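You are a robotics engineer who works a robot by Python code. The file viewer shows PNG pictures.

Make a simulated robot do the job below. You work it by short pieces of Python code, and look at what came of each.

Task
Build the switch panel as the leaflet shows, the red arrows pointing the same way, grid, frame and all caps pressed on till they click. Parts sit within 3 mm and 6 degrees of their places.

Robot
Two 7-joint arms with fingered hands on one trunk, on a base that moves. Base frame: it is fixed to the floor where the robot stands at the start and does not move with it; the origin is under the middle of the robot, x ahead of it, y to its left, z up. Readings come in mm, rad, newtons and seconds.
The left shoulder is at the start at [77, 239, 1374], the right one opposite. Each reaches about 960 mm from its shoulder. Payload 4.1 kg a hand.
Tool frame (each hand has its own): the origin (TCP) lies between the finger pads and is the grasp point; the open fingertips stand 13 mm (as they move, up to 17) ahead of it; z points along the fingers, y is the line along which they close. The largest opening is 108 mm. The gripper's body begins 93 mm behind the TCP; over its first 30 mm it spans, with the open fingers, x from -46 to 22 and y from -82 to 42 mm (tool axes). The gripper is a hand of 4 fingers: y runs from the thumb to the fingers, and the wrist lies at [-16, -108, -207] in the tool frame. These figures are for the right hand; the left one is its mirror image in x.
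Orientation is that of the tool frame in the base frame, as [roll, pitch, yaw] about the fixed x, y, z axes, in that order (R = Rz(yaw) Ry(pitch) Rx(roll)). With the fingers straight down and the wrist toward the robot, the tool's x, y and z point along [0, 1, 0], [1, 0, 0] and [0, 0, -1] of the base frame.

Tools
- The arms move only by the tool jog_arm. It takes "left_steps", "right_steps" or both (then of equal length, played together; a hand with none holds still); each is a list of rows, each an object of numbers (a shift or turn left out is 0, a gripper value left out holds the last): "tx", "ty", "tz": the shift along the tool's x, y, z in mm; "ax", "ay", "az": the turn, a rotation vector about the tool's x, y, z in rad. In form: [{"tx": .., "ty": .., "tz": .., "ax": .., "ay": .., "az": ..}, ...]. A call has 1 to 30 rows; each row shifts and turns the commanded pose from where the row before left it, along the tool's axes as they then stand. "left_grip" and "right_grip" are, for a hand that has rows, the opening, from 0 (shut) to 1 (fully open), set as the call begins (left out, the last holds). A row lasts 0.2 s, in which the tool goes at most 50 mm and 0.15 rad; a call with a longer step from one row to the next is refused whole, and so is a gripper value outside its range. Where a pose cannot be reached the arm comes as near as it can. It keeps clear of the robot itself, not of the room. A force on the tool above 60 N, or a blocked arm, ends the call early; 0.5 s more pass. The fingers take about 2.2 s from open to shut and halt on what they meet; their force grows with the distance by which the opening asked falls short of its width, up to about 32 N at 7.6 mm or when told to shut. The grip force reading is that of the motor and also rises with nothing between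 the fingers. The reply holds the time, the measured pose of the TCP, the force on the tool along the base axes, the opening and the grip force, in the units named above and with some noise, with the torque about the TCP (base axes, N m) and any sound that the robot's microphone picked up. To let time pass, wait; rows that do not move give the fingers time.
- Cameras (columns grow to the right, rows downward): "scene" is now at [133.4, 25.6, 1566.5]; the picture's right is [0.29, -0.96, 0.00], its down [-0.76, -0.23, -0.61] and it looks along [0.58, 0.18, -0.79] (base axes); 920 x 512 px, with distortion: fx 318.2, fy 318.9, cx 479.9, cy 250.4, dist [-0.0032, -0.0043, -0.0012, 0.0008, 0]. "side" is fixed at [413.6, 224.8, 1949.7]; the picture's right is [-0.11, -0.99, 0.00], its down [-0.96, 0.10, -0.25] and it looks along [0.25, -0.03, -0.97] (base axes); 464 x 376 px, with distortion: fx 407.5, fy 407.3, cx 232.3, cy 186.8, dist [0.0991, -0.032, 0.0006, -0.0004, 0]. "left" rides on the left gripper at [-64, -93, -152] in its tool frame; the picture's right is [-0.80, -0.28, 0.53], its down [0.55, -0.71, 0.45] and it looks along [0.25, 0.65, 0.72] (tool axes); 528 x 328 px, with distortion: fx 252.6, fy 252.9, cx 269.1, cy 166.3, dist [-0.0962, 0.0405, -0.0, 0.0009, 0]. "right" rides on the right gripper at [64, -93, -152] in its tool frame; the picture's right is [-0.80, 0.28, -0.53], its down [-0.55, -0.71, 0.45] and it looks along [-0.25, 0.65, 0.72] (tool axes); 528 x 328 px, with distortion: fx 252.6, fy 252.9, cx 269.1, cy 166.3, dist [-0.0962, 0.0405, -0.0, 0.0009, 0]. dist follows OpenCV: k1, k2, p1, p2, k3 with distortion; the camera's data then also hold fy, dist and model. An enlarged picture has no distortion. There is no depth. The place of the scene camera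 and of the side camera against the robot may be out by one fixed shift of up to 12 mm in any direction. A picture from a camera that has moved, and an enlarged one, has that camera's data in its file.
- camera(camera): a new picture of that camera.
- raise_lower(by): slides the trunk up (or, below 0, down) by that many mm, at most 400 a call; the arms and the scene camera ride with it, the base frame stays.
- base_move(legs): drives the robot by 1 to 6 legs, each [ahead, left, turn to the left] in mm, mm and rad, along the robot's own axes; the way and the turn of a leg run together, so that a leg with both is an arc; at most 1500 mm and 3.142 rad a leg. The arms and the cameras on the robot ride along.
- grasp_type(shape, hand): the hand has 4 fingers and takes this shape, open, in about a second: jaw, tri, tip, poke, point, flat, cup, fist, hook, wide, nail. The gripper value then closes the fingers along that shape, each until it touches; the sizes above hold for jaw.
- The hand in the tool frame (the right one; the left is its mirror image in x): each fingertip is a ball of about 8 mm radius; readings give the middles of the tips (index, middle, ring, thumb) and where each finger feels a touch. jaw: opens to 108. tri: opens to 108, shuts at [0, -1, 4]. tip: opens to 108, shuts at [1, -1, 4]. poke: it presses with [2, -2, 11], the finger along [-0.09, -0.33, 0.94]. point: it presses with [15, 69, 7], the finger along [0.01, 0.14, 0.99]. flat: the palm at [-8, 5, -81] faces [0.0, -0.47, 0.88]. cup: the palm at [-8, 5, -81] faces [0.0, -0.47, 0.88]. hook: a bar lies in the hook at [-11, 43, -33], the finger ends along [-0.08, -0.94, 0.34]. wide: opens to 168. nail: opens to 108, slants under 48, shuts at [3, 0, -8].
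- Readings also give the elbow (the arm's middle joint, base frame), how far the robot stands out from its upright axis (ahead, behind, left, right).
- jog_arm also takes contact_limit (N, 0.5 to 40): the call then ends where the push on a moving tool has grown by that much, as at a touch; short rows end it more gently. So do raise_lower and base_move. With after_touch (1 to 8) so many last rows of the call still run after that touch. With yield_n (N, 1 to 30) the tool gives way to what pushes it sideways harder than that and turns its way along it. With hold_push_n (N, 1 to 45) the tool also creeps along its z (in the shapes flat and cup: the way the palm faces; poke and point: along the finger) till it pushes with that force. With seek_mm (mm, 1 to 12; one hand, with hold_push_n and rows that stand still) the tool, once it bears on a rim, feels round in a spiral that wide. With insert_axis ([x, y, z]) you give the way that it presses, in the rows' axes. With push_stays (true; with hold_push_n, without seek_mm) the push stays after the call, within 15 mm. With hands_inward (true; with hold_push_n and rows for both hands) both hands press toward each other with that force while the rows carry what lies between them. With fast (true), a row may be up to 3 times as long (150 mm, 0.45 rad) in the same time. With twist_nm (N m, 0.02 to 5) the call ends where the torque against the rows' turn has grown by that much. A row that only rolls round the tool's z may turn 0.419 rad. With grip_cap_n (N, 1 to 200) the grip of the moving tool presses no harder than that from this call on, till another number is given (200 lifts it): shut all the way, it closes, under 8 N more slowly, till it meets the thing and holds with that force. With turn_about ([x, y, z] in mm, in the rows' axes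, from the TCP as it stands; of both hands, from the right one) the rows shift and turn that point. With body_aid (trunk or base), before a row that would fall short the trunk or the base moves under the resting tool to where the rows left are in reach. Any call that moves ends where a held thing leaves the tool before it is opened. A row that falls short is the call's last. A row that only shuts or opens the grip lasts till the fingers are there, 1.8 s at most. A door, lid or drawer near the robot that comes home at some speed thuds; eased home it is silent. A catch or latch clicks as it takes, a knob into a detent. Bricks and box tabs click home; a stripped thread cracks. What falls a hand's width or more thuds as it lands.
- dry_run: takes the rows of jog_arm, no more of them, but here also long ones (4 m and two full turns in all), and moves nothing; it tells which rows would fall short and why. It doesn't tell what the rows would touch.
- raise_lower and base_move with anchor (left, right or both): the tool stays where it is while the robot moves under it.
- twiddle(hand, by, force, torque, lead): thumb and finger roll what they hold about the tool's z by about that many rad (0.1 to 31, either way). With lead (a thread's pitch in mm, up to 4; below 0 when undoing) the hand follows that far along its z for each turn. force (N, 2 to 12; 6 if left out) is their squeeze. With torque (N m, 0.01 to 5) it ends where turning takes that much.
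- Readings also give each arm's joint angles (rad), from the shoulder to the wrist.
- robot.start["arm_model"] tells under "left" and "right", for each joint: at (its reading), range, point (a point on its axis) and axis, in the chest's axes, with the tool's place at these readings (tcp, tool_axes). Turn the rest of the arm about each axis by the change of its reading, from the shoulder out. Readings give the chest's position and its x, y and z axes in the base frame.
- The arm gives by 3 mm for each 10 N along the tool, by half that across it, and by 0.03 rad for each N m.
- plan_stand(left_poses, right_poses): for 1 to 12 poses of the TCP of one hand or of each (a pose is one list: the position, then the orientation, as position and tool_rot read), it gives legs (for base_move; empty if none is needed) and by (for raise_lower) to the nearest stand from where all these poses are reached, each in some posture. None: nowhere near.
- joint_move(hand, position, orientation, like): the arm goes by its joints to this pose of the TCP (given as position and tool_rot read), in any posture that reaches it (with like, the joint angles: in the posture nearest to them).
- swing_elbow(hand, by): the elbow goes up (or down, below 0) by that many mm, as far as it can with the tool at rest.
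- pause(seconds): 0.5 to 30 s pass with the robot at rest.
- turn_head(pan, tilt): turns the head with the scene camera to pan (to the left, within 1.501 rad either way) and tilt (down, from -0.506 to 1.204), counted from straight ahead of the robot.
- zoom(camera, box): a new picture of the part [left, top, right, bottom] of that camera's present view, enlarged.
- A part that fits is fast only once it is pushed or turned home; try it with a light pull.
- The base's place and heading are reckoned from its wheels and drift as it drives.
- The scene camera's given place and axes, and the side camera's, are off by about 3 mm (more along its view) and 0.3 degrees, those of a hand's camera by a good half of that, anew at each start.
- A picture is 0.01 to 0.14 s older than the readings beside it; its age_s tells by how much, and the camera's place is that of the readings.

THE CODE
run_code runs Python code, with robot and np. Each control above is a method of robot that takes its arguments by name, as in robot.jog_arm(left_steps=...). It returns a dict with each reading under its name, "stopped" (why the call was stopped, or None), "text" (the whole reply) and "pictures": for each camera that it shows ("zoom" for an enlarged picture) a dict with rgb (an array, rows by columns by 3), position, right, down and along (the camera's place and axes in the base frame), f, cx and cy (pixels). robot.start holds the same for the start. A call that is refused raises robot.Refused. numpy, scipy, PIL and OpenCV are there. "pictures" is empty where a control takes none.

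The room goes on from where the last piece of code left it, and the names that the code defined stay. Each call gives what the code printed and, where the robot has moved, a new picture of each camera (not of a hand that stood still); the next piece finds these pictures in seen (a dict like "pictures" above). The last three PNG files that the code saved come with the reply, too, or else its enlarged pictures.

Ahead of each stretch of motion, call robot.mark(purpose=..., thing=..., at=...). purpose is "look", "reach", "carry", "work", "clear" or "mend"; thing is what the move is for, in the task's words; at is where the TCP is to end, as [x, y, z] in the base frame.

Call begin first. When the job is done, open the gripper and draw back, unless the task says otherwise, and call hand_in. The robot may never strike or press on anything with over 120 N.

Request:
begin()

```text
The code runs in /workdir/runs/start0.
time_s: 0.0
left_position: [580.0, 345.5, 1096.5]
left_tool_rot: [-3.142, 0.003, 1.572]
left_wrist_force: [1.0, 0.3, -0.2]
left_ft_torque: [0.0, 0.03, 0.0]
left_gripper_width: 107.5
left_gripper_force: 0.0
left_shape: jaw
left_fingertips: [[-9.2, 61.5, 3.5], [9.0, 61.8, 3.3], [28.0, 62.1, -0.6], [6.7, -61.1, 2.4]]
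left_joint angles: [0.318, 0.785, -0.209, 2.218, 0.585, -1.625, 0.656]
left_elbow: [212.1, 496.9, 1123.7]
right_position: [505.6, -156.9, 1074.5]
right_tool_rot: [-3.14, 0.002, 1.571]
right_wrist_force: [-0.3, -0.2, 0.0]
right_ft_torque: [0.0, 0.04, 0.02]
right_gripper_width: 107.6
right_gripper_force: 0.0
right_shape: jaw
right_fingertips: [[9.7, 61.4, 3.8], [-9.9, 62.4, 4.1], [-28.4, 61.7, -0.2], [-7.1, -60.3, 1.2]]
right_joint angles: [0.297, 0.185, -0.469, 2.363, -0.047, -1.977, 0.56]
right_elbow: [214.0, -287.3, 1021.9]
trunk travel left (down, up): [-880.0, 60.0]
robot x, y, heading: [0.4, -1.8, 0.001]
stands out: [661.0, 289.0, 582.0, 364.0]
chest position: [3.9, 1.6, 1372.4]
chest axes: [[1.0, 0.0, -0.0031], [0.0, 1.0, -0.001], [0.0031, 0.001, 1.0]]
head pan, tilt: [0.297, 0.913]
at 0 s; pictures: scene, right, left, side
```

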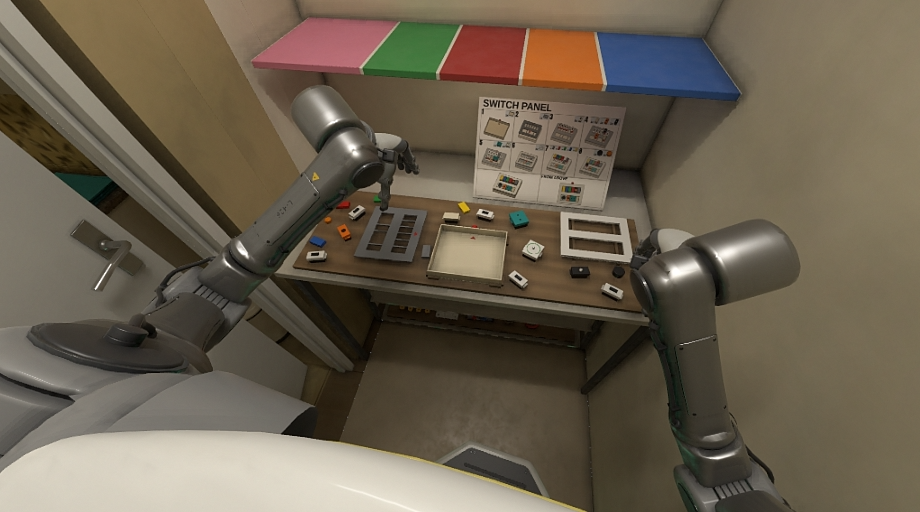

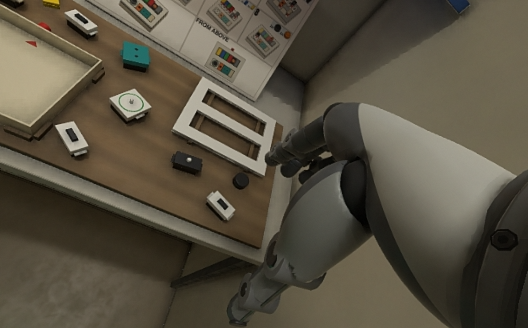

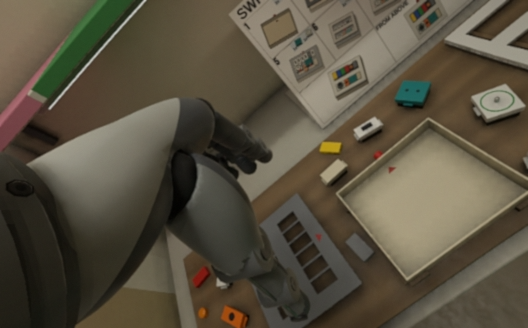

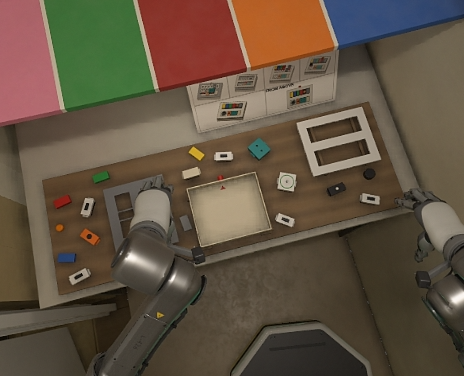

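```python
from PIL import Image
import os
print(os.getcwd())
print(robot.start.keys())
for k,v in robot.start['pictures'].items():
    print(k,{a:(b if a!='rgb' else b.shape) for a,b in v.items()})
def save(p,name,scale=1):
    im=Image.fromarray(p['rgb'] if isinstance(p,dict) else p)
    if scale!=1: im=im.resize((int(im.width*scale),int(im.height*scale)),Image.LANCZOS)
    im.save(name)
r=robot.zoom(camera='scene',box=[465,90,635,215])
z=r['pictures']['zoom']; print({a:(b if a!='rgb' else b.shape) for a,b in z.items()})
save(z,'leaf.png')
```

```text
/workdir/runs/start0
dict_keys(['stopped', 'text', 'time_s', 'left_position', 'left_tool_rot', 'left_wrist_force', 'left_ft_torque', 'left_gripper_width', 'left_gripper_force', 'left_shape', 'left_fingertips', 'left_joint angles', 'left_elbow', 'right_position', 'right_tool_rot', 'right_wrist_force', 'right_ft_torque', 'right_gripper_width', 'right_gripper_force', 'right_shape', 'right_fingertips', 'right_joint angles', 'right_elbow', 'trunk travel left (down, up)', 'robot x, y, heading', 'stands out', 'chest position', 'chest axes', 'head pan, tilt', 'pictures', 'arm_model'])
scene {'position': array([ 133.4,   25.6, 1566.5]), 'right': array([ 2.928e-01, -9.562e-01,  1.000e-04]), 'down': array([-0.7584, -0.2323, -0.609 ]), 'along': array([ 0.5823,  0.1783, -0.7932]), 'f': 318.2, 'cx': 479.9, 'cy': 250.4, 'fy': 318.9, 'dist': array([-0.0032, -0.0043, -0.0012,  0.0008,  0.    ]), 'model': 'radial', 'age_s': 0.071, 'rgb': (512, 920, 3)}
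right {'position': array([ 413.7,  -93. , 1224.4]), 'right': array([ 0.283 , -0.7982,  0.5317]), 'down': array([-0.7059, -0.5486, -0.4479]), 'along': array([ 0.6492, -0.2486, -0.7188]), 'f': 252.6, 'cx': 269.1, 'cy': 166.3, 'fy': 252.9, 'dist': array([-0.0962,  0.0405, -0.    ,  0.0009,  0.    ]), 'model': 'radial', 'age_s': 0.074, 'rgb': (328, 528, 3)}
left {'position': array([ 487.9,  282.3, 1249.6]), 'right': array([-0.2853, -0.7981, -0.5307]), 'down': array([-0.7057,  0.5496, -0.4472]), 'along': array([ 0.6485,  0.2469, -0.72  ]), 'f': 252.6, 'cx': 269.1, 'cy': 166.3, 'fy': 252.9, 'dist': array([-0.0962,  0.0405, -0.    ,  0.0009,  0.    ]), 'model': 'radial', 'age_s': 0.095, 'rgb': (328, 528, 3)}
side {'position': array([ 413.6,  224.8, 1949.7]), 'right': array([-0.1065, -0.9943,  0.    ]), 'down': array([-0.963 ,  0.1031, -0.2488]), 'along': array([ 0.2474, -0.0265, -0.9686]), 'f': 407.5, 'cx': 232.3, 'cy': 186.8, 'fy': 407.3, 'dist': array([ 0.0991, -0.032 ,  0.0006, -0.0004,  0.    ]), 'model': 'radial', 'age_s': 0.085, 'rgb': (376, 464, 3)}
{'position': array([ 133.4,   25.6, 1566.5]), 'right': array([ 2.928e-01, -9.562e-01,  1.000e-04]), 'down': array([-0.7584, -0.2323, -0.609 ]), 'along': array([ 0.5823,  0.1783, -0.7932]), 'f': 1303.7, 'cx': 173.0, 'cy': 655.4, 'age_s': 0.071, 'rgb': (511, 920, 3)}
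at 0 s; pictures: leaf.png
```

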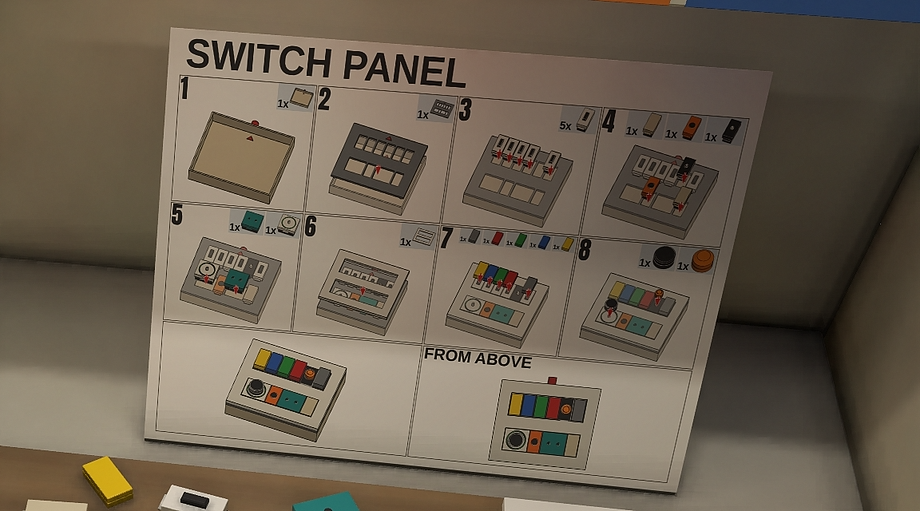

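```python
def zoom(cam,box,name=None,scale=1):
    r=robot.zoom(camera=cam,box=[float(x) for x in box])
    z=r['pictures']['zoom']
    if name: save(z,name,scale)
    return z
z=zoom('scene',[475,105,555,150],'a.png',1.5);print(z['f'],z['rgb'].shape)
z=zoom('scene',[545,110,625,155],'b.png',1.5)
z=zoom('scene',[475,138,555,183],'c.png',1.5)
```

```text
3623.2 (511, 920, 3)
at 0 s; pictures: a.png, b.png, c.png
```

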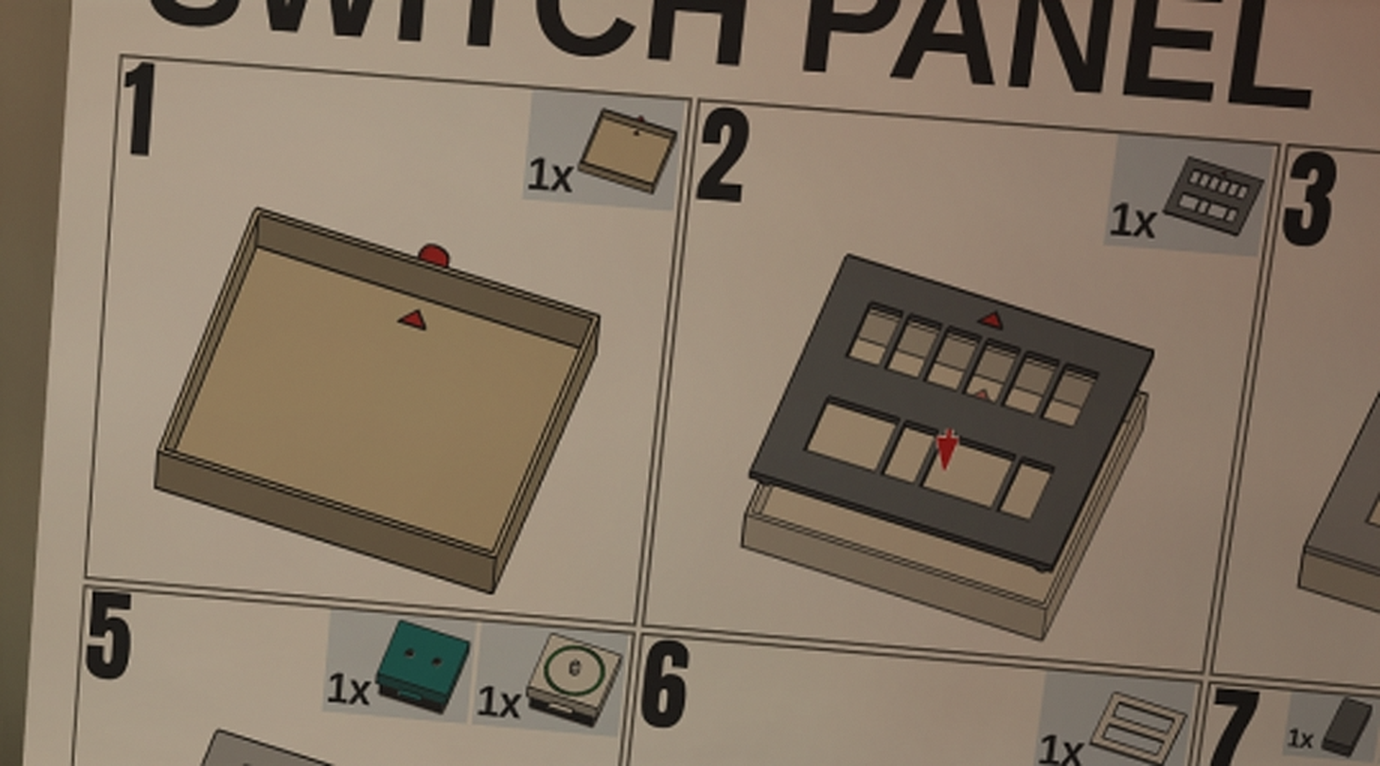

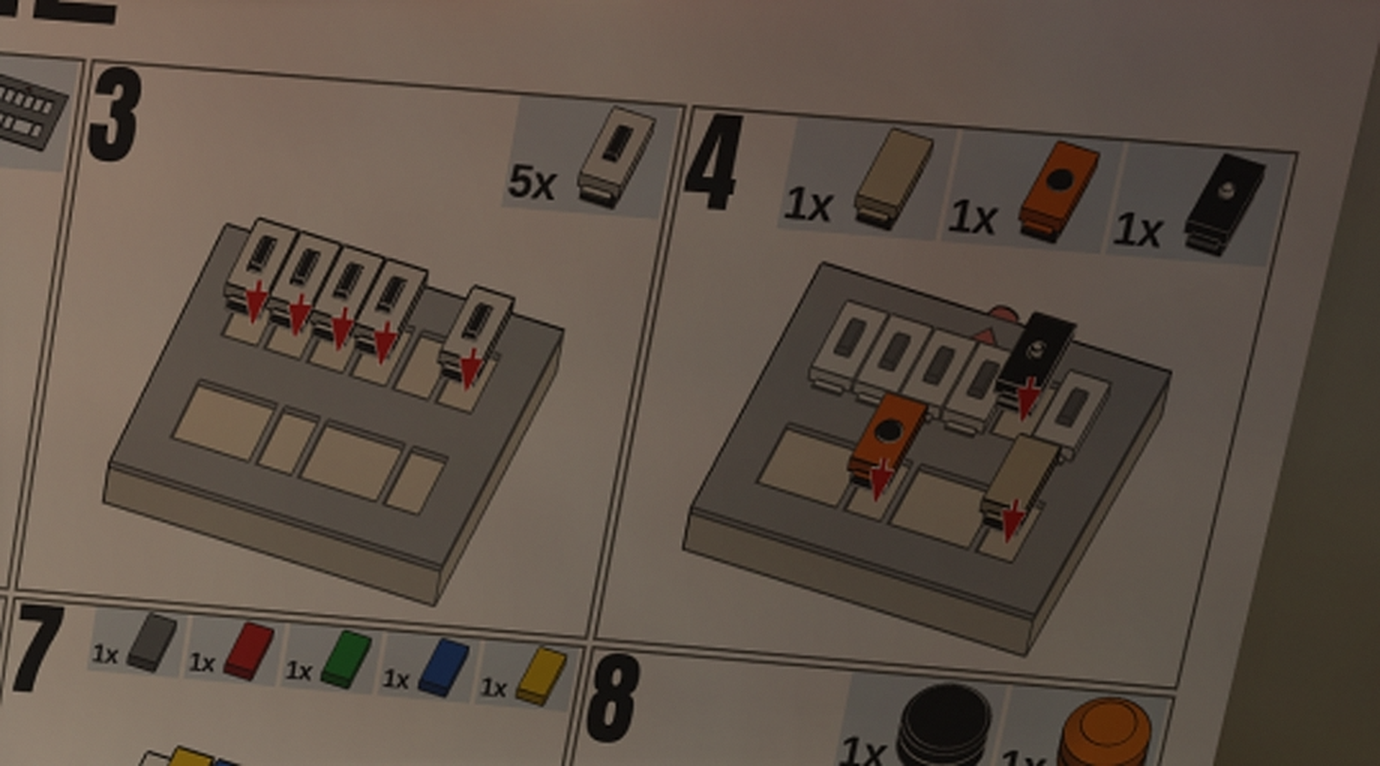

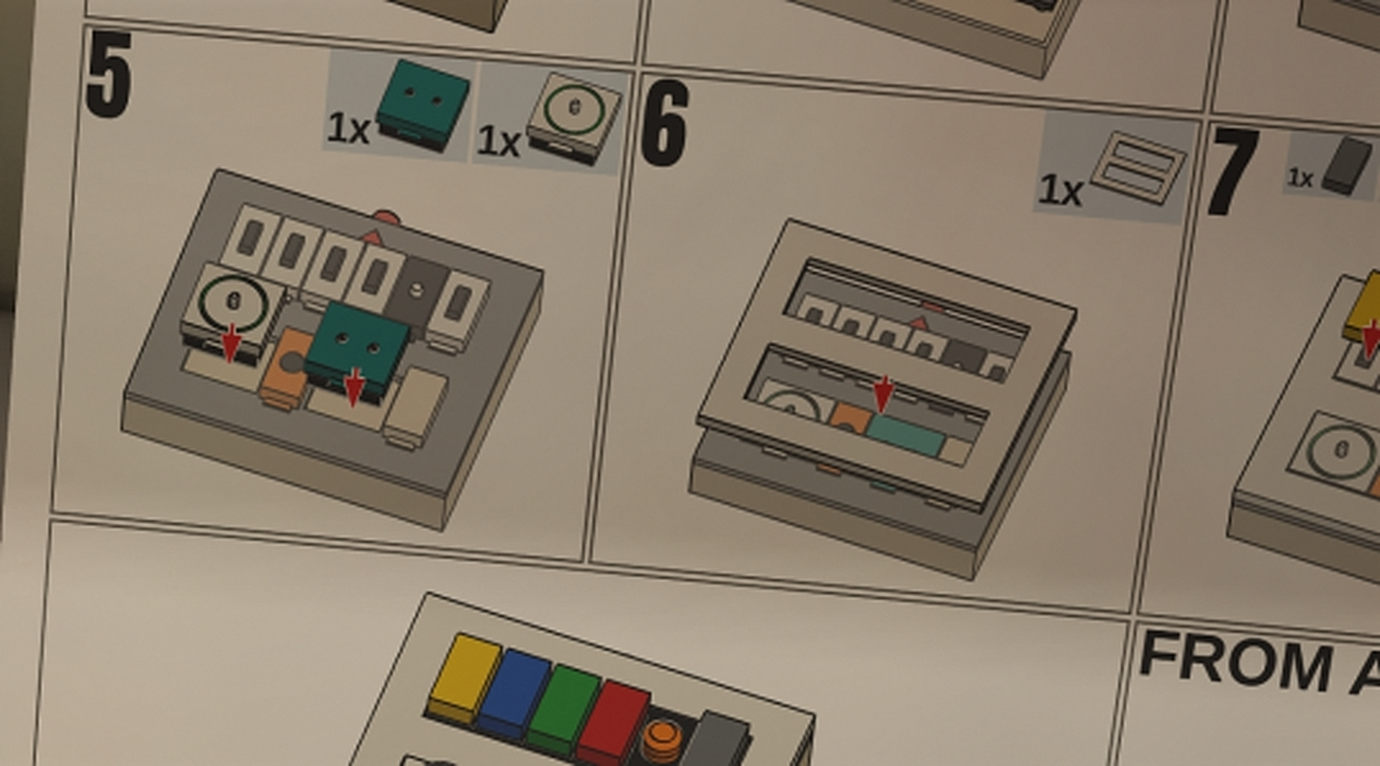

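```python
z=zoom('scene',[540,142,620,187],'a.png',1.5)
z=zoom('scene',[535,170,610,212],'b.png',1.5)
z=zoom('scene',[475,165,550,207],'c.png',1.5)
```

```text
at 0 s; pictures: a.png, b.png, c.png
```

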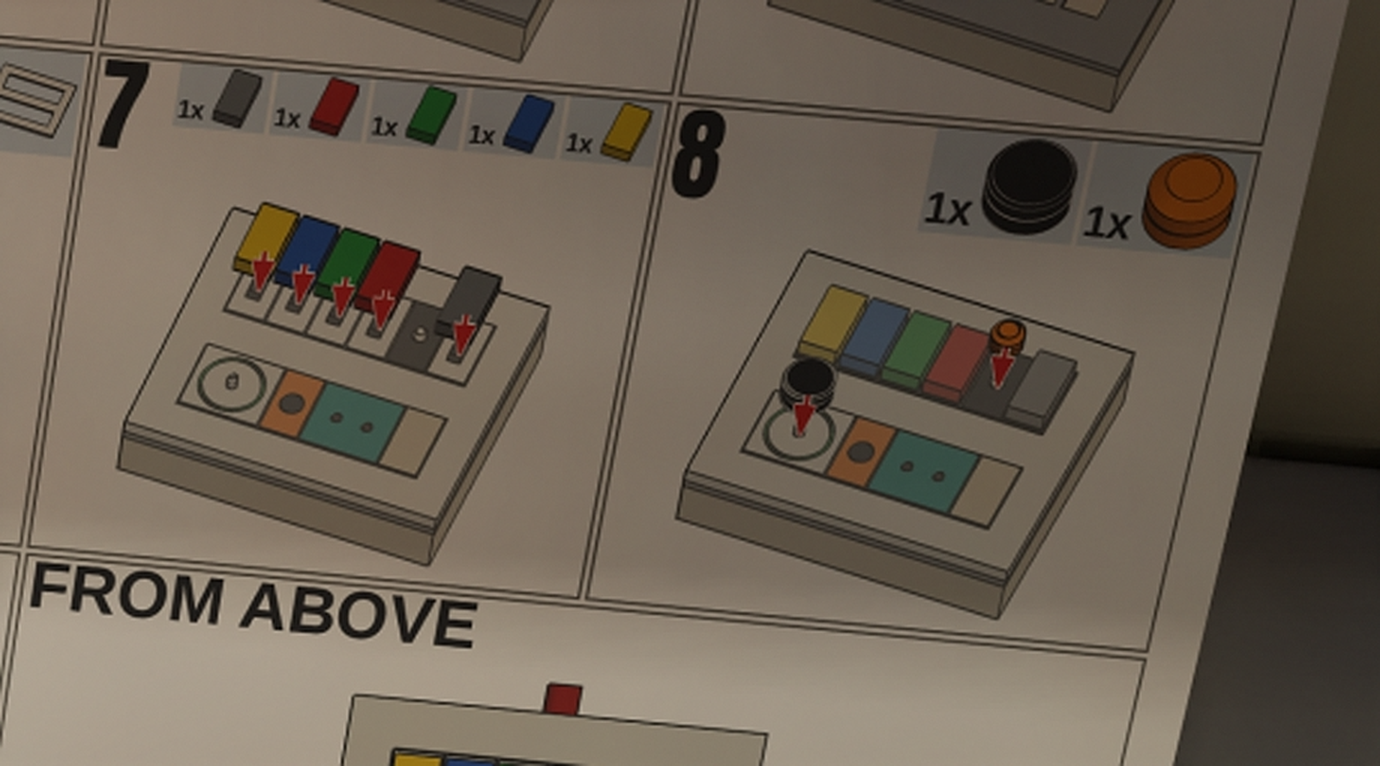

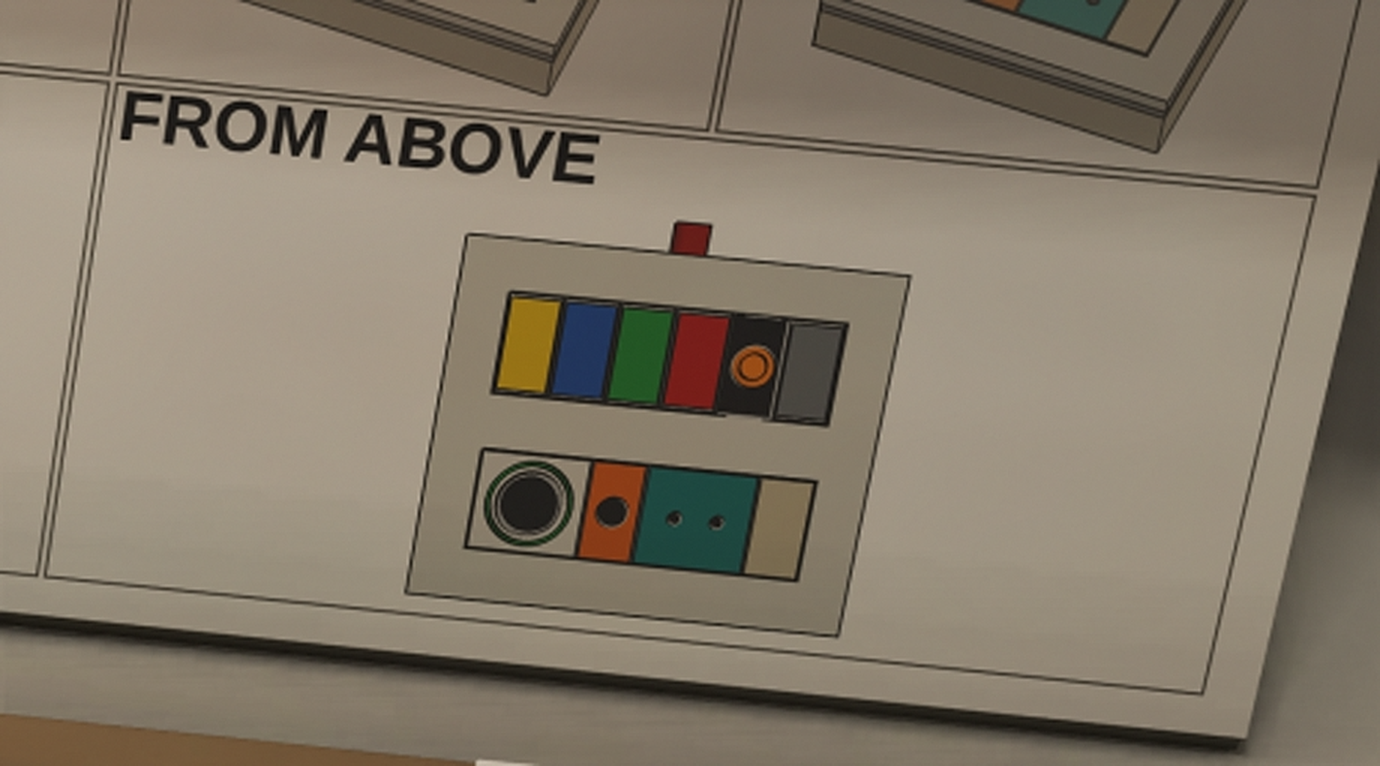

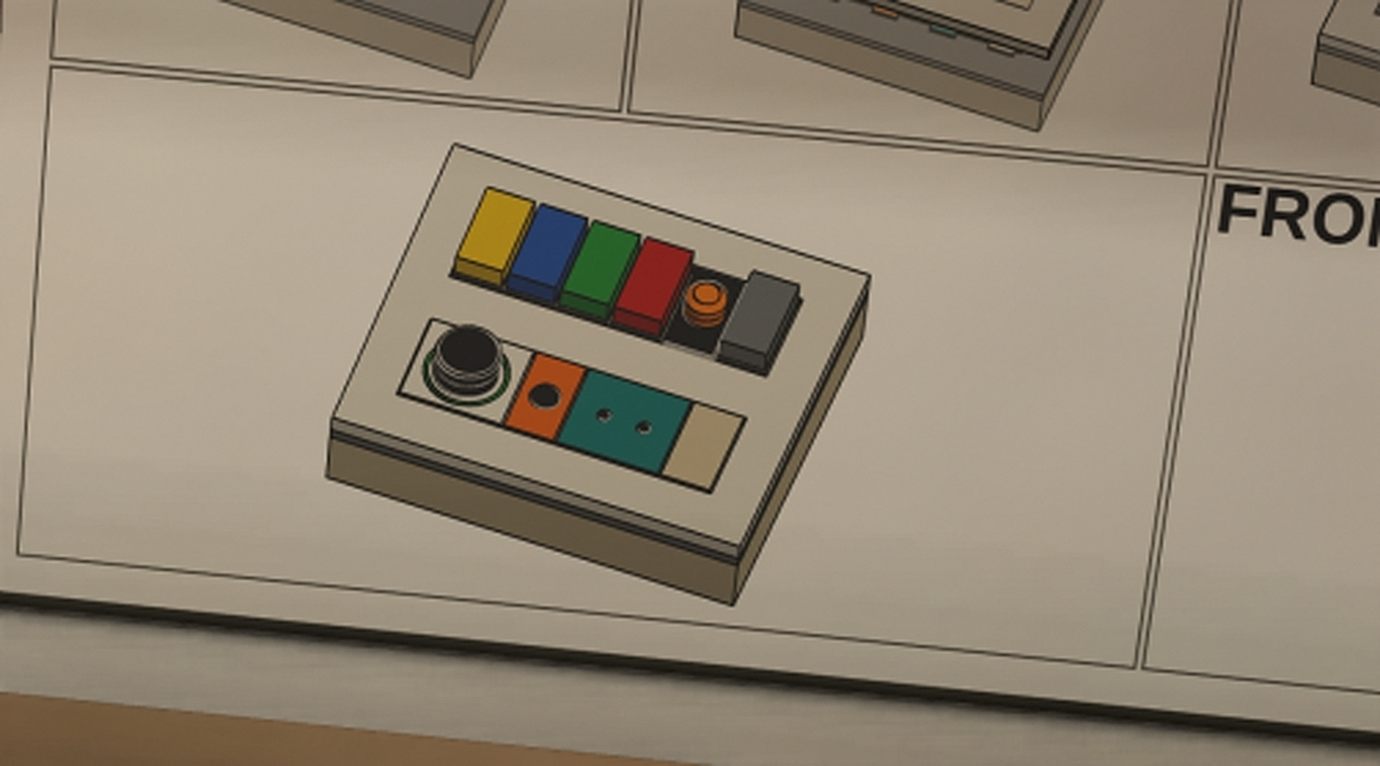

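```python
z1=zoom('scene',[290,180,440,275],'a.png',1.5)
z2=zoom('scene',[405,190,555,295],'b.png',1.5)
z3=zoom('scene',[500,200,650,310],'c.png',1.5)
```

```text
at 0 s; pictures: a.png, b.png, c.png
```

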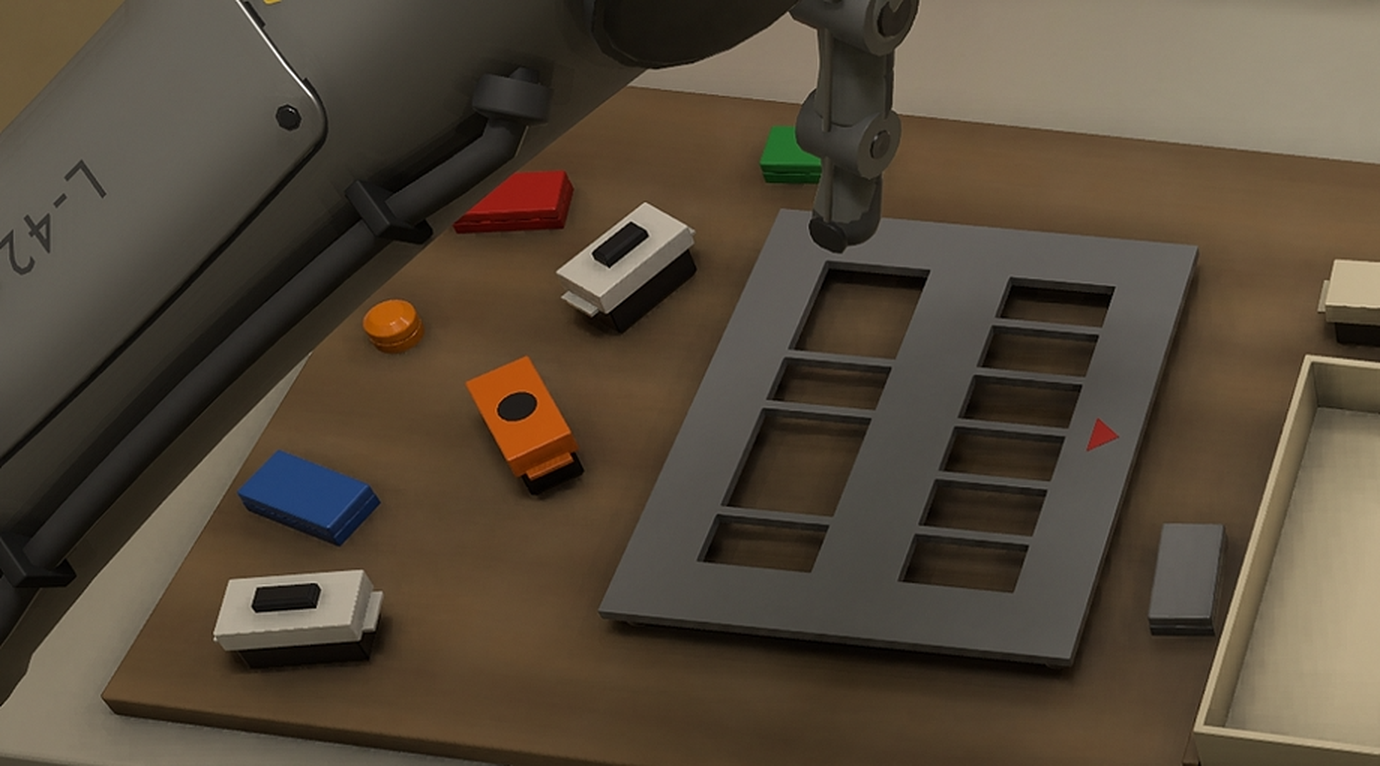

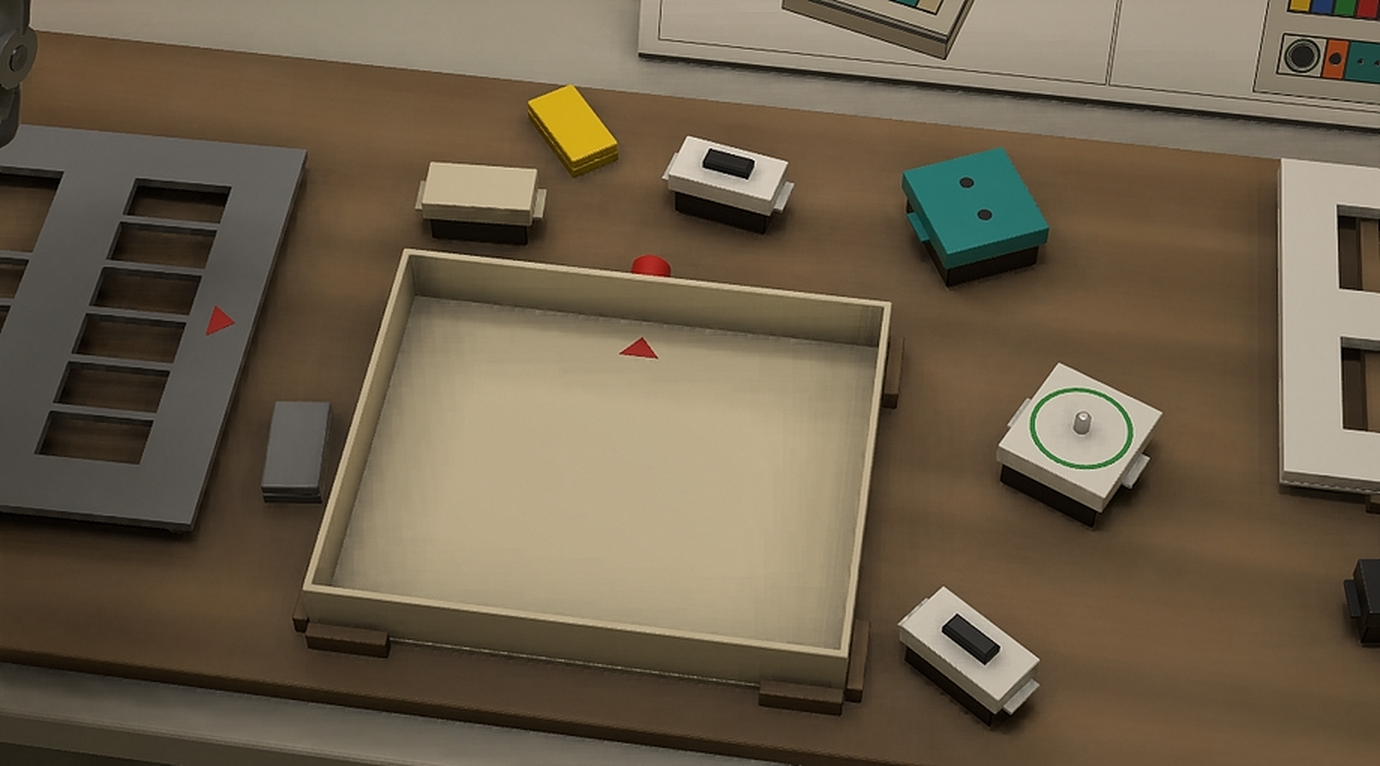

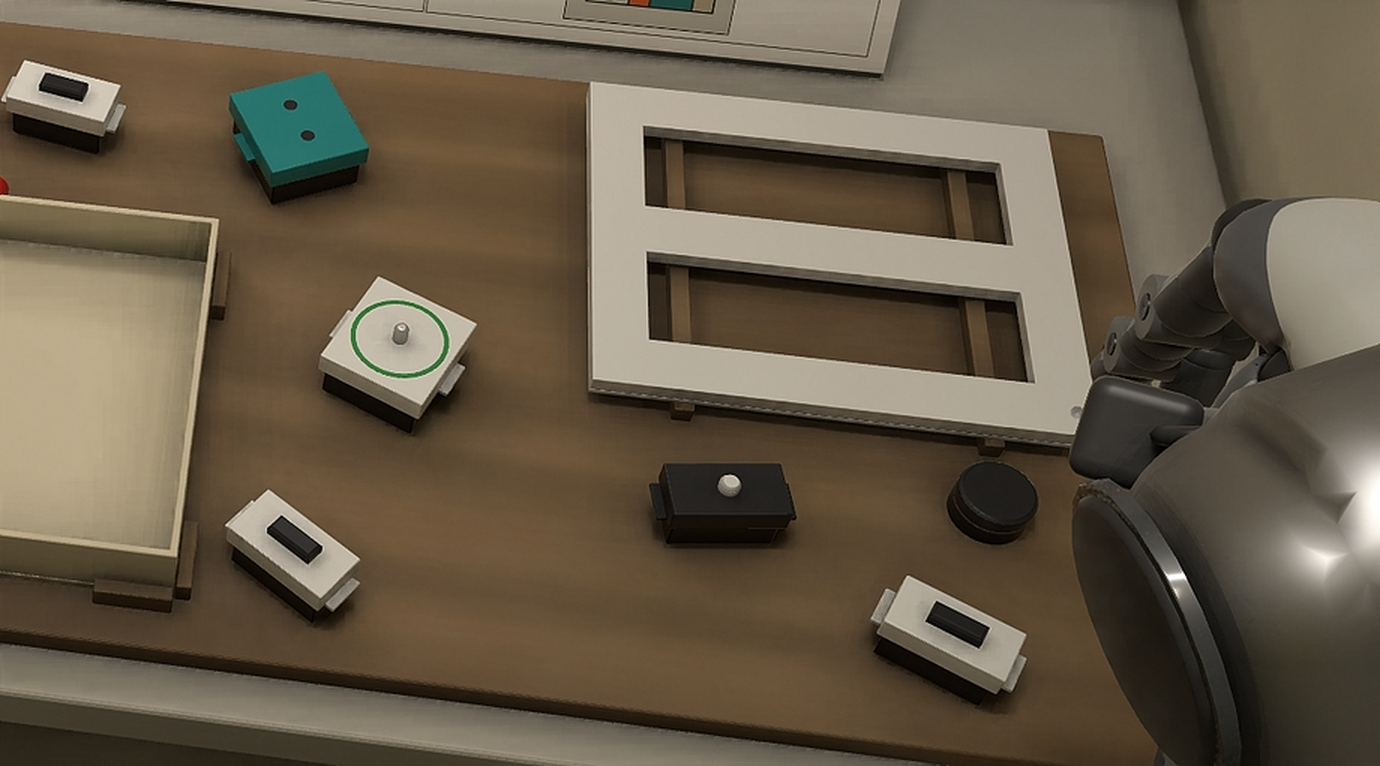

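```python
s1=zoom('side',[40,160,200,300],'a.png',2)
s2=zoom('side',[160,130,310,255],'b.png',2)
s3=zoom('side',[265,100,405,235],'c.png',2)
print(s1['rgb'].shape)
```

```text
(380, 464, 3)
at 0 s; pictures: a.png, b.png, c.png
```

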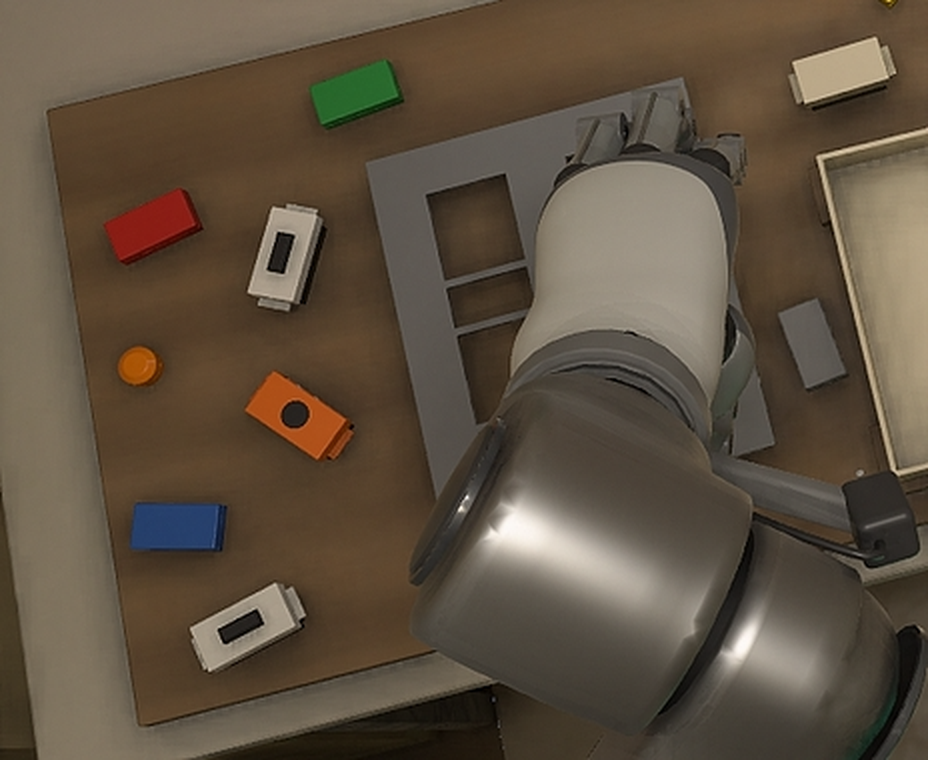

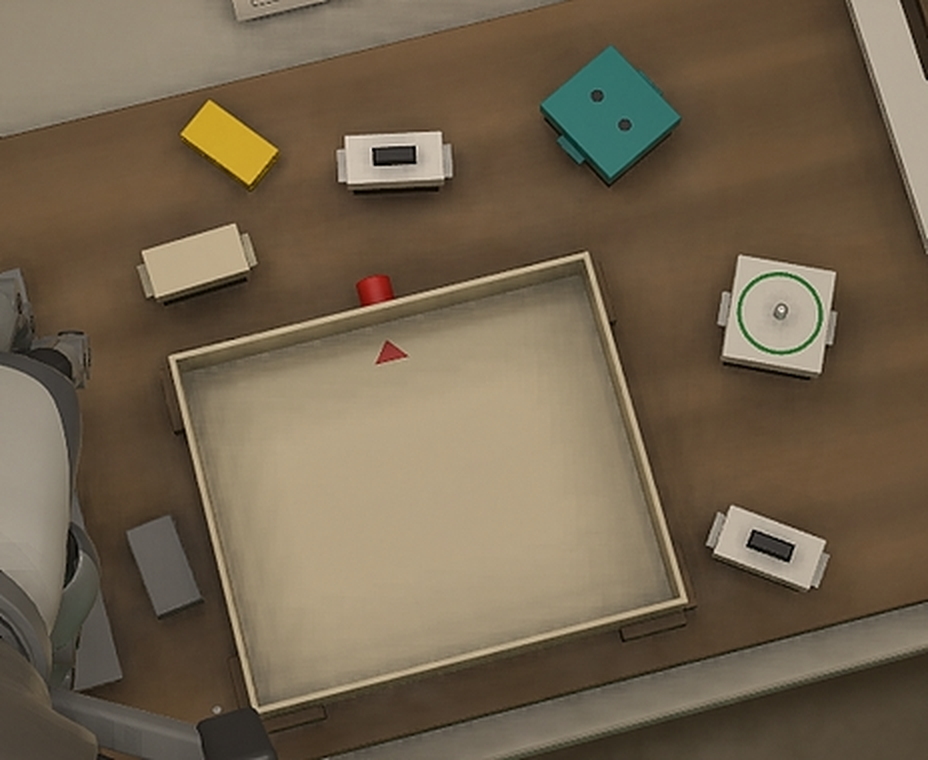

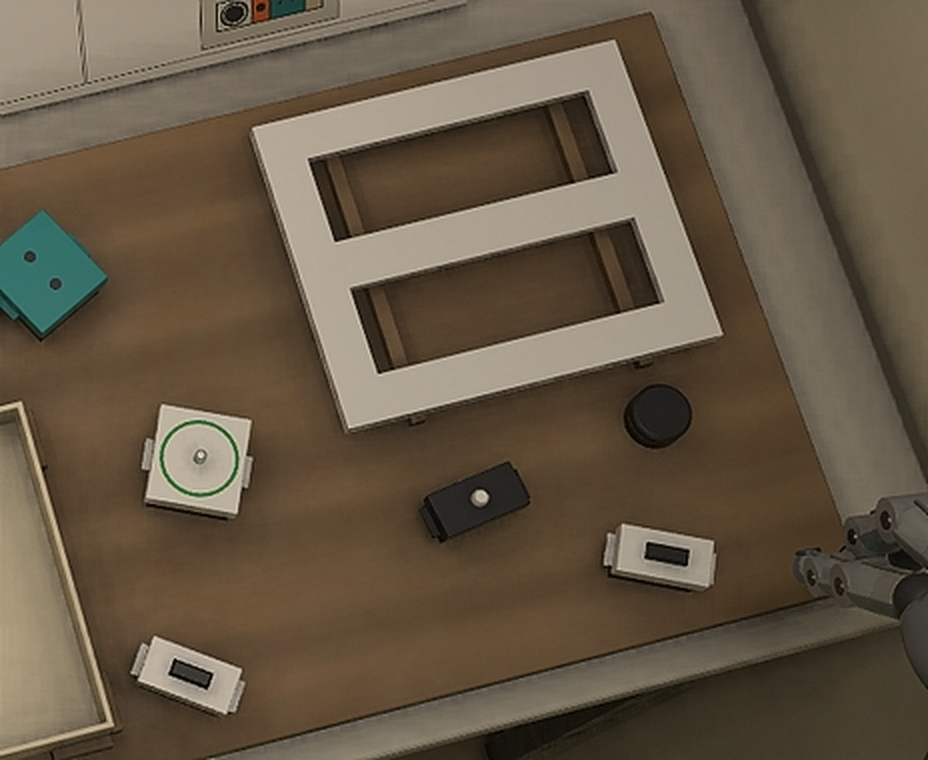

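```python
l1=zoom('left',[325,105,528,290],'a.png',2)
l2=zoom('left',[180,180,390,328],'b.png',2)
r1=zoom('right',[0,0,200,170],'c.png',2)
print(l1['rgb'].shape)
import json
print(json.dumps(robot.start['arm_model'],default=lambda o:o.tolist()))
```

```text
(328, 528, 3)
{"left": {"at": [0.31817, 0.7861, -0.20926, 2.21796, 0.58486, -1.62438, 0.65624], "range": [[-1.15192, 2.96706], [-0.40143, 2.56563], [-2.56563, 2.56563], [0.03491, 2.51327], [-2.86234, 2.86234], [-2.00713, 2.00713], [-3.00197, 3.00197]], "point": [[65.8, 164.3, 0.7], [72.6, 237.6, 1.8], [104.6, 317.4, -74.3], [209.5, 496.2, -247.1], [297.8, 444.7, -205.8], [463.5, 359.5, -64.7], [496.8, 359.5, -108.4]], "axis": [[0.0009, -0.955, -0.2965], [0.9489, -0.0927, 0.3016], [-0.2786, -0.6952, 0.6627], [-0.0522, -0.678, -0.7332], [-0.5971, 0.6097, -0.5213], [-0.4855, -0.792, -0.3702], [-0.6056, -0.0008, 0.7958]], "slides": [false, false, false, false, false, false, false], "tcp": [572.7, 343.5, -271.1], "tool_axes": [[0.0, 1.0, 0.0009], [1.0, 0.0, 0.0048], [0.0048, 0.0009, -1.0]]}, "right": {"at": [0.29758, 0.1857, -0.46914, 2.3623, -0.04712, -1.97781, 0.5606], "range": [[-1.15192, 2.96706], [-0.40143, 2.56563], [-2.56563, 2.56563], [0.03491, 2.51327], [-2.86234, 2.86234], [-2.00713, 2.00713], [-3.00197, 3.00197]], "point": [[65.8, -167.0, 0.3], [72.2, -240.3, 1.2], [106.0, -260.0, -106.8], [211.2, -289.3, -353.6], [276.5, -229.9, -287.6], [389.2, -175.7, -90.1], [422.5, -175.6, -133.8]], "axis": [[-0.0009, -0.9556, 0.2946], [-0.9552, -0.0863, -0.283], [0.2941, -0.1707, -0.9404], [0.4612, -0.8364, 0.2961], [0.3791, 0.4875, 0.7866], [0.423, -0.8473, 0.3212], [0.6058, 0.0008, -0.7956]], "slides": [false, false, false, false, false, false, false], "tcp": [498.4, -159.3, -296.5], "tool_axes": [[0.0, 1.0, 0.001], [1.0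, 0.0, 0.005], [0.005, 0.001, -1.0]]}}
at 0 s; pictures: a.png, b.png, c.png
```

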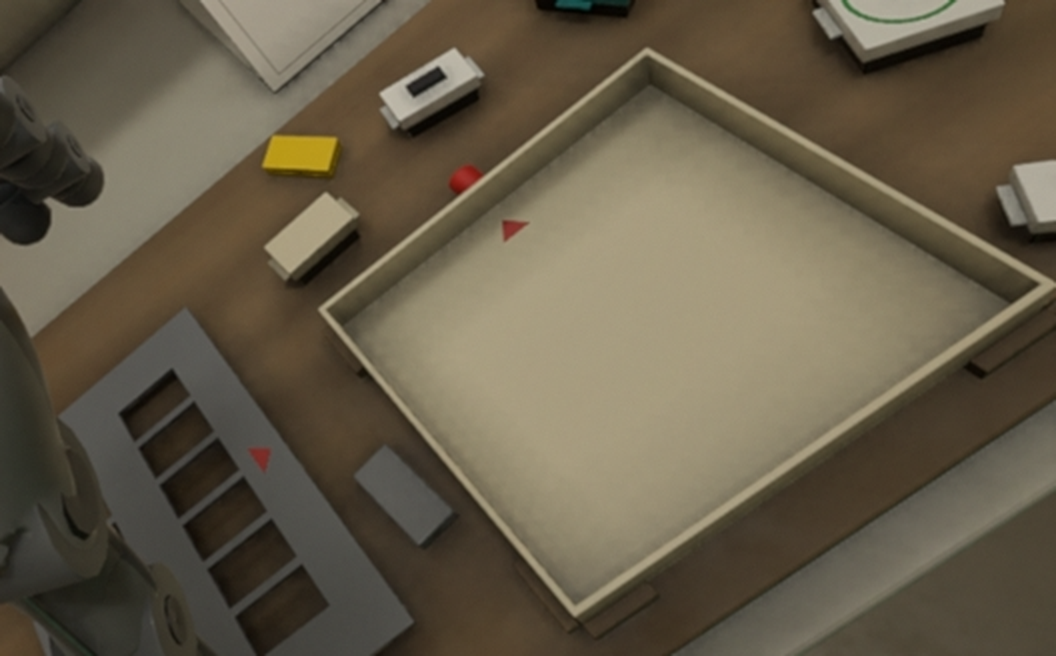

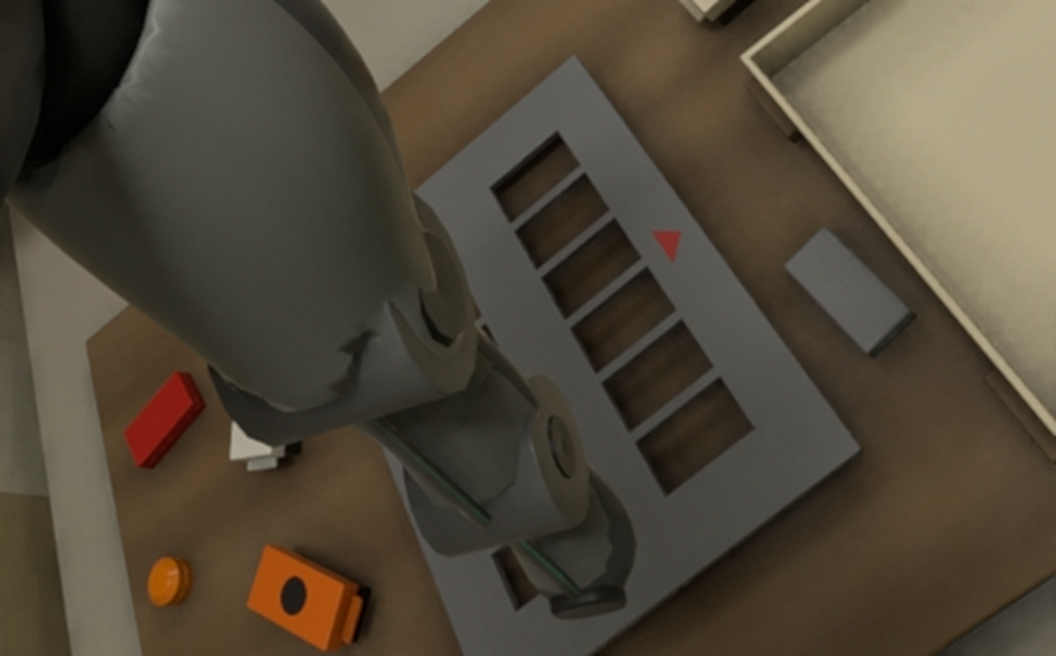

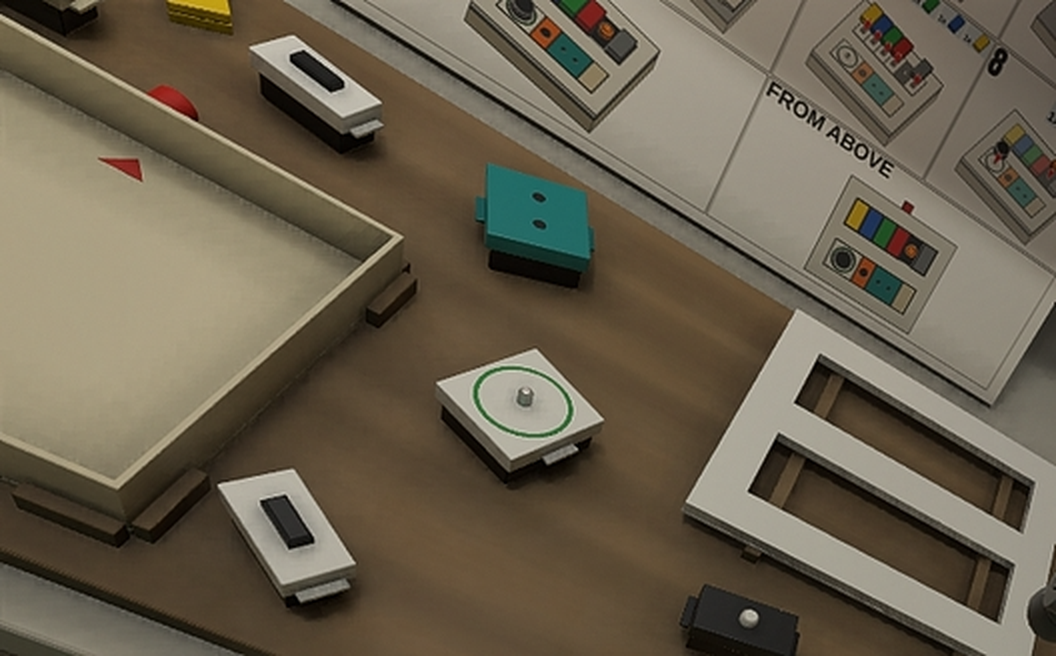

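```python
import cv2
from scipy.spatial.transform import Rotation as Rot
from scipy.optimize import least_squares
np.set_printoptions(precision=2,suppress=True,linewidth=160)
def camR(p): 
    M=np.stack([p['right'],p['down'],p['along']],1).astype(float)
    U,_,Vt=np.linalg.svd(M); return U@Vt
def ray(p,uv,s=1):
    u=(uv[0]+.5)/s-.5; v=(uv[1]+.5)/s-.5
    if 'dist' in p:
        K=np.array([[p['f'],0,p['cx']],[0,p.get('fy',p['f']),p['cy']],[0,0,1.]])
        x,y=cv2.undistortPoints(np.array([[[u,v]]],float),K,np.array(p['dist'],float))[0,0]
    else: x,y=(u-p['cx'])/p['f'],(v-p['cy'])/p['f']
    d=camR(p)@np.array([x,y,1.]); return np.array(p['position'],float),d/np.linalg.norm(d)
def onz(p,uv,z,s=1):
    o,d=ray(p,uv,s); return o+d*(z-o[2])/d[2]
def proj(p,X,s=1):
    X=np.atleast_2d(np.array(X,float)); c=(X-p['position'])@camR(p)
    x=c[:,0]/c[:,2]; y=c[:,1]/c[:,2]
    if 'dist' in p:
        k1,k2,p1,p2,k3=p['dist']; r2=x*x+y*y; k=1+k1*r2+k2*r2**2+k3*r2**3
        x,y=x*k+2*p1*x*y+p2*(r2+2*x*x), y*k+p1*(r2+2*y*y)+2*p2*x*y
    uv=np.stack([p['f']*x+p['cx'],p.get('fy',p['f'])*y+p['cy']],1)
    return (uv+.5)*s-.5
def tri(obs):
    A=np.zeros((3,3));b=np.zeros(3);rs=[]
    for p,uv,s in obs:
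        o,d=ray(p,uv,s);P=np.eye(3)-np.outer(d,d);A+=P;b+=P@o;rs.append((o,P))
    X=np.linalg.solve(A,b); return X,[round(float(np.linalg.norm(P@(X-o))),1) for o,P in rs]
T={'FL':[(z2,(404,249),1.5),(s2,(168,356),2),(l1,(319,310),2)],
'FR':[(z2,(891,302),1.5),(s2,(587,252),2),(l1,(646,47),2),(r1,(404,238),2)],
'NR':[(z2,(848,657),1.5),(s2,(689,602),2),(l1,(1058,286),2),(r1,(120,490),2)],
'NL':[(z2,(303,587),1.5),(s2,(256,713),2),(l1,(577,619),2)],
'arrow':[(z2,(643,337),1.5),(s2,(387,340),2),(l1,(502,219),2),(r1,(137,159),2)]}
for k,o in T.items():
    print(k,tri(o),'scene+side',tri(o[:2]), 'hands',tri(o[2:]) if len(o)>3 else '')
```

```text
FL (array([696.37, 319.71, 874.92]), [3.4, 0.6, 3.7]) scene+side (array([696.92, 318.54, 877.74]), [1.5, 1.5]) hands 
FR (array([728.26, 128.52, 865.19]), [7.9, 1.1, 2.8, 5.7]) scene+side (array([724.5 , 126.83, 879.84]), [2.1, 2.1]) hands (array([726.95, 130.39, 860.91]), [1.9, 1.9])
NR (array([565.03, 103.61, 865.07]), [6.8, 1.7, 4.1, 3.9]) scene+side (array([563.1 , 101.78, 878.23]), [2.1, 2.1]) hands (array([563.99, 106.02, 859.82]), [1.0, 1.0])
NL (array([535.32, 295.31, 876.27]), [2.6, 0.8, 2.8]) scene+side (array([535.2 , 293.63, 878.05]), [1.2, 1.2]) hands 
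arrow (array([702.42, 222.92, 841.64]), [6.8, 0.9, 2.3, 5.8]) scene+side (array([700.22, 220.51, 853.71]), [1.8, 1.8]) hands (array([701.47, 225.06, 836.87]), [2.2, 2.2])
at 0 s; pictures: none, as the robot has not moved
```

```python
S0=robot.start['pictures']
def zat(cam,X,half,p=None,name=None,scale=1):
    """enlarged picture round world point X; half = half width in mm"""
    if p is None: p=robot.camera(camera=cam)['pictures'][cam]
    uv=proj(p,X)[0]; c=(np.array(X,float)-p['position'])@camR(p)
    h,w=p['rgb'].shape[:2]
    hw=half*p['f']/c[2]; hh=hw*h/w
    box=[max(0,uv[0]-hw),max(0,uv[1]-hh),min(w,uv[0]+hw),min(h,uv[1]+hh)]
    return zoom(cam,box,name,scale)
def montage(ims,name,cols=2,w=690):
    ims=[Image.fromarray(i['rgb'] if isinstance(i,dict) else i) for i in ims]
    ims=[i.resize((w,int(i.height*w/i.width)),Image.LANCZOS) for i in ims]
    h=max(i.height for i in ims); rows=(len(ims)+cols-1)//cols
    M=Image.new('RGB',(w*cols,h*rows))
    for k,i in enumerate(ims): M.paste(i,((k%cols)*w,(k//cols)*h))
    M.save(name)
def gam(p,g=0.6):
    a=p['rgb'] if isinstance(p,dict) else p
    return (255*(a/255.)**g).astype(np.uint8)
a=zoom('right',[45,115,100,165]); b=zoom('right',[160,140,260,225]); c=zoom('right',[165,105,225,150]); d=zoom('right',[100,80,160,130])
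montage([gam(x) for x in (a,b,c,d)],'a.png')
a=zoom('scene',[300,228,345,268]); b=zoom('scene',[345,240,440,270]); c=zoom('scene',[552,245,600,282]); d=zoom('scene',[595,250,640,285])
montage([gam(x) for x in (a,b,c,d)],'b.png')
a=zoom('scene',[438,198,498,226]); b=zoom('scene',[318,200,368,245]); c=zoom('left',[435,15,528,70]); d=zoom('left',[310,110,390,190])
montage([gam(x) for x in (a,b,c,d)],'c.png')
```

```text
at 0 s; pictures: a.png, b.png, c.png
```

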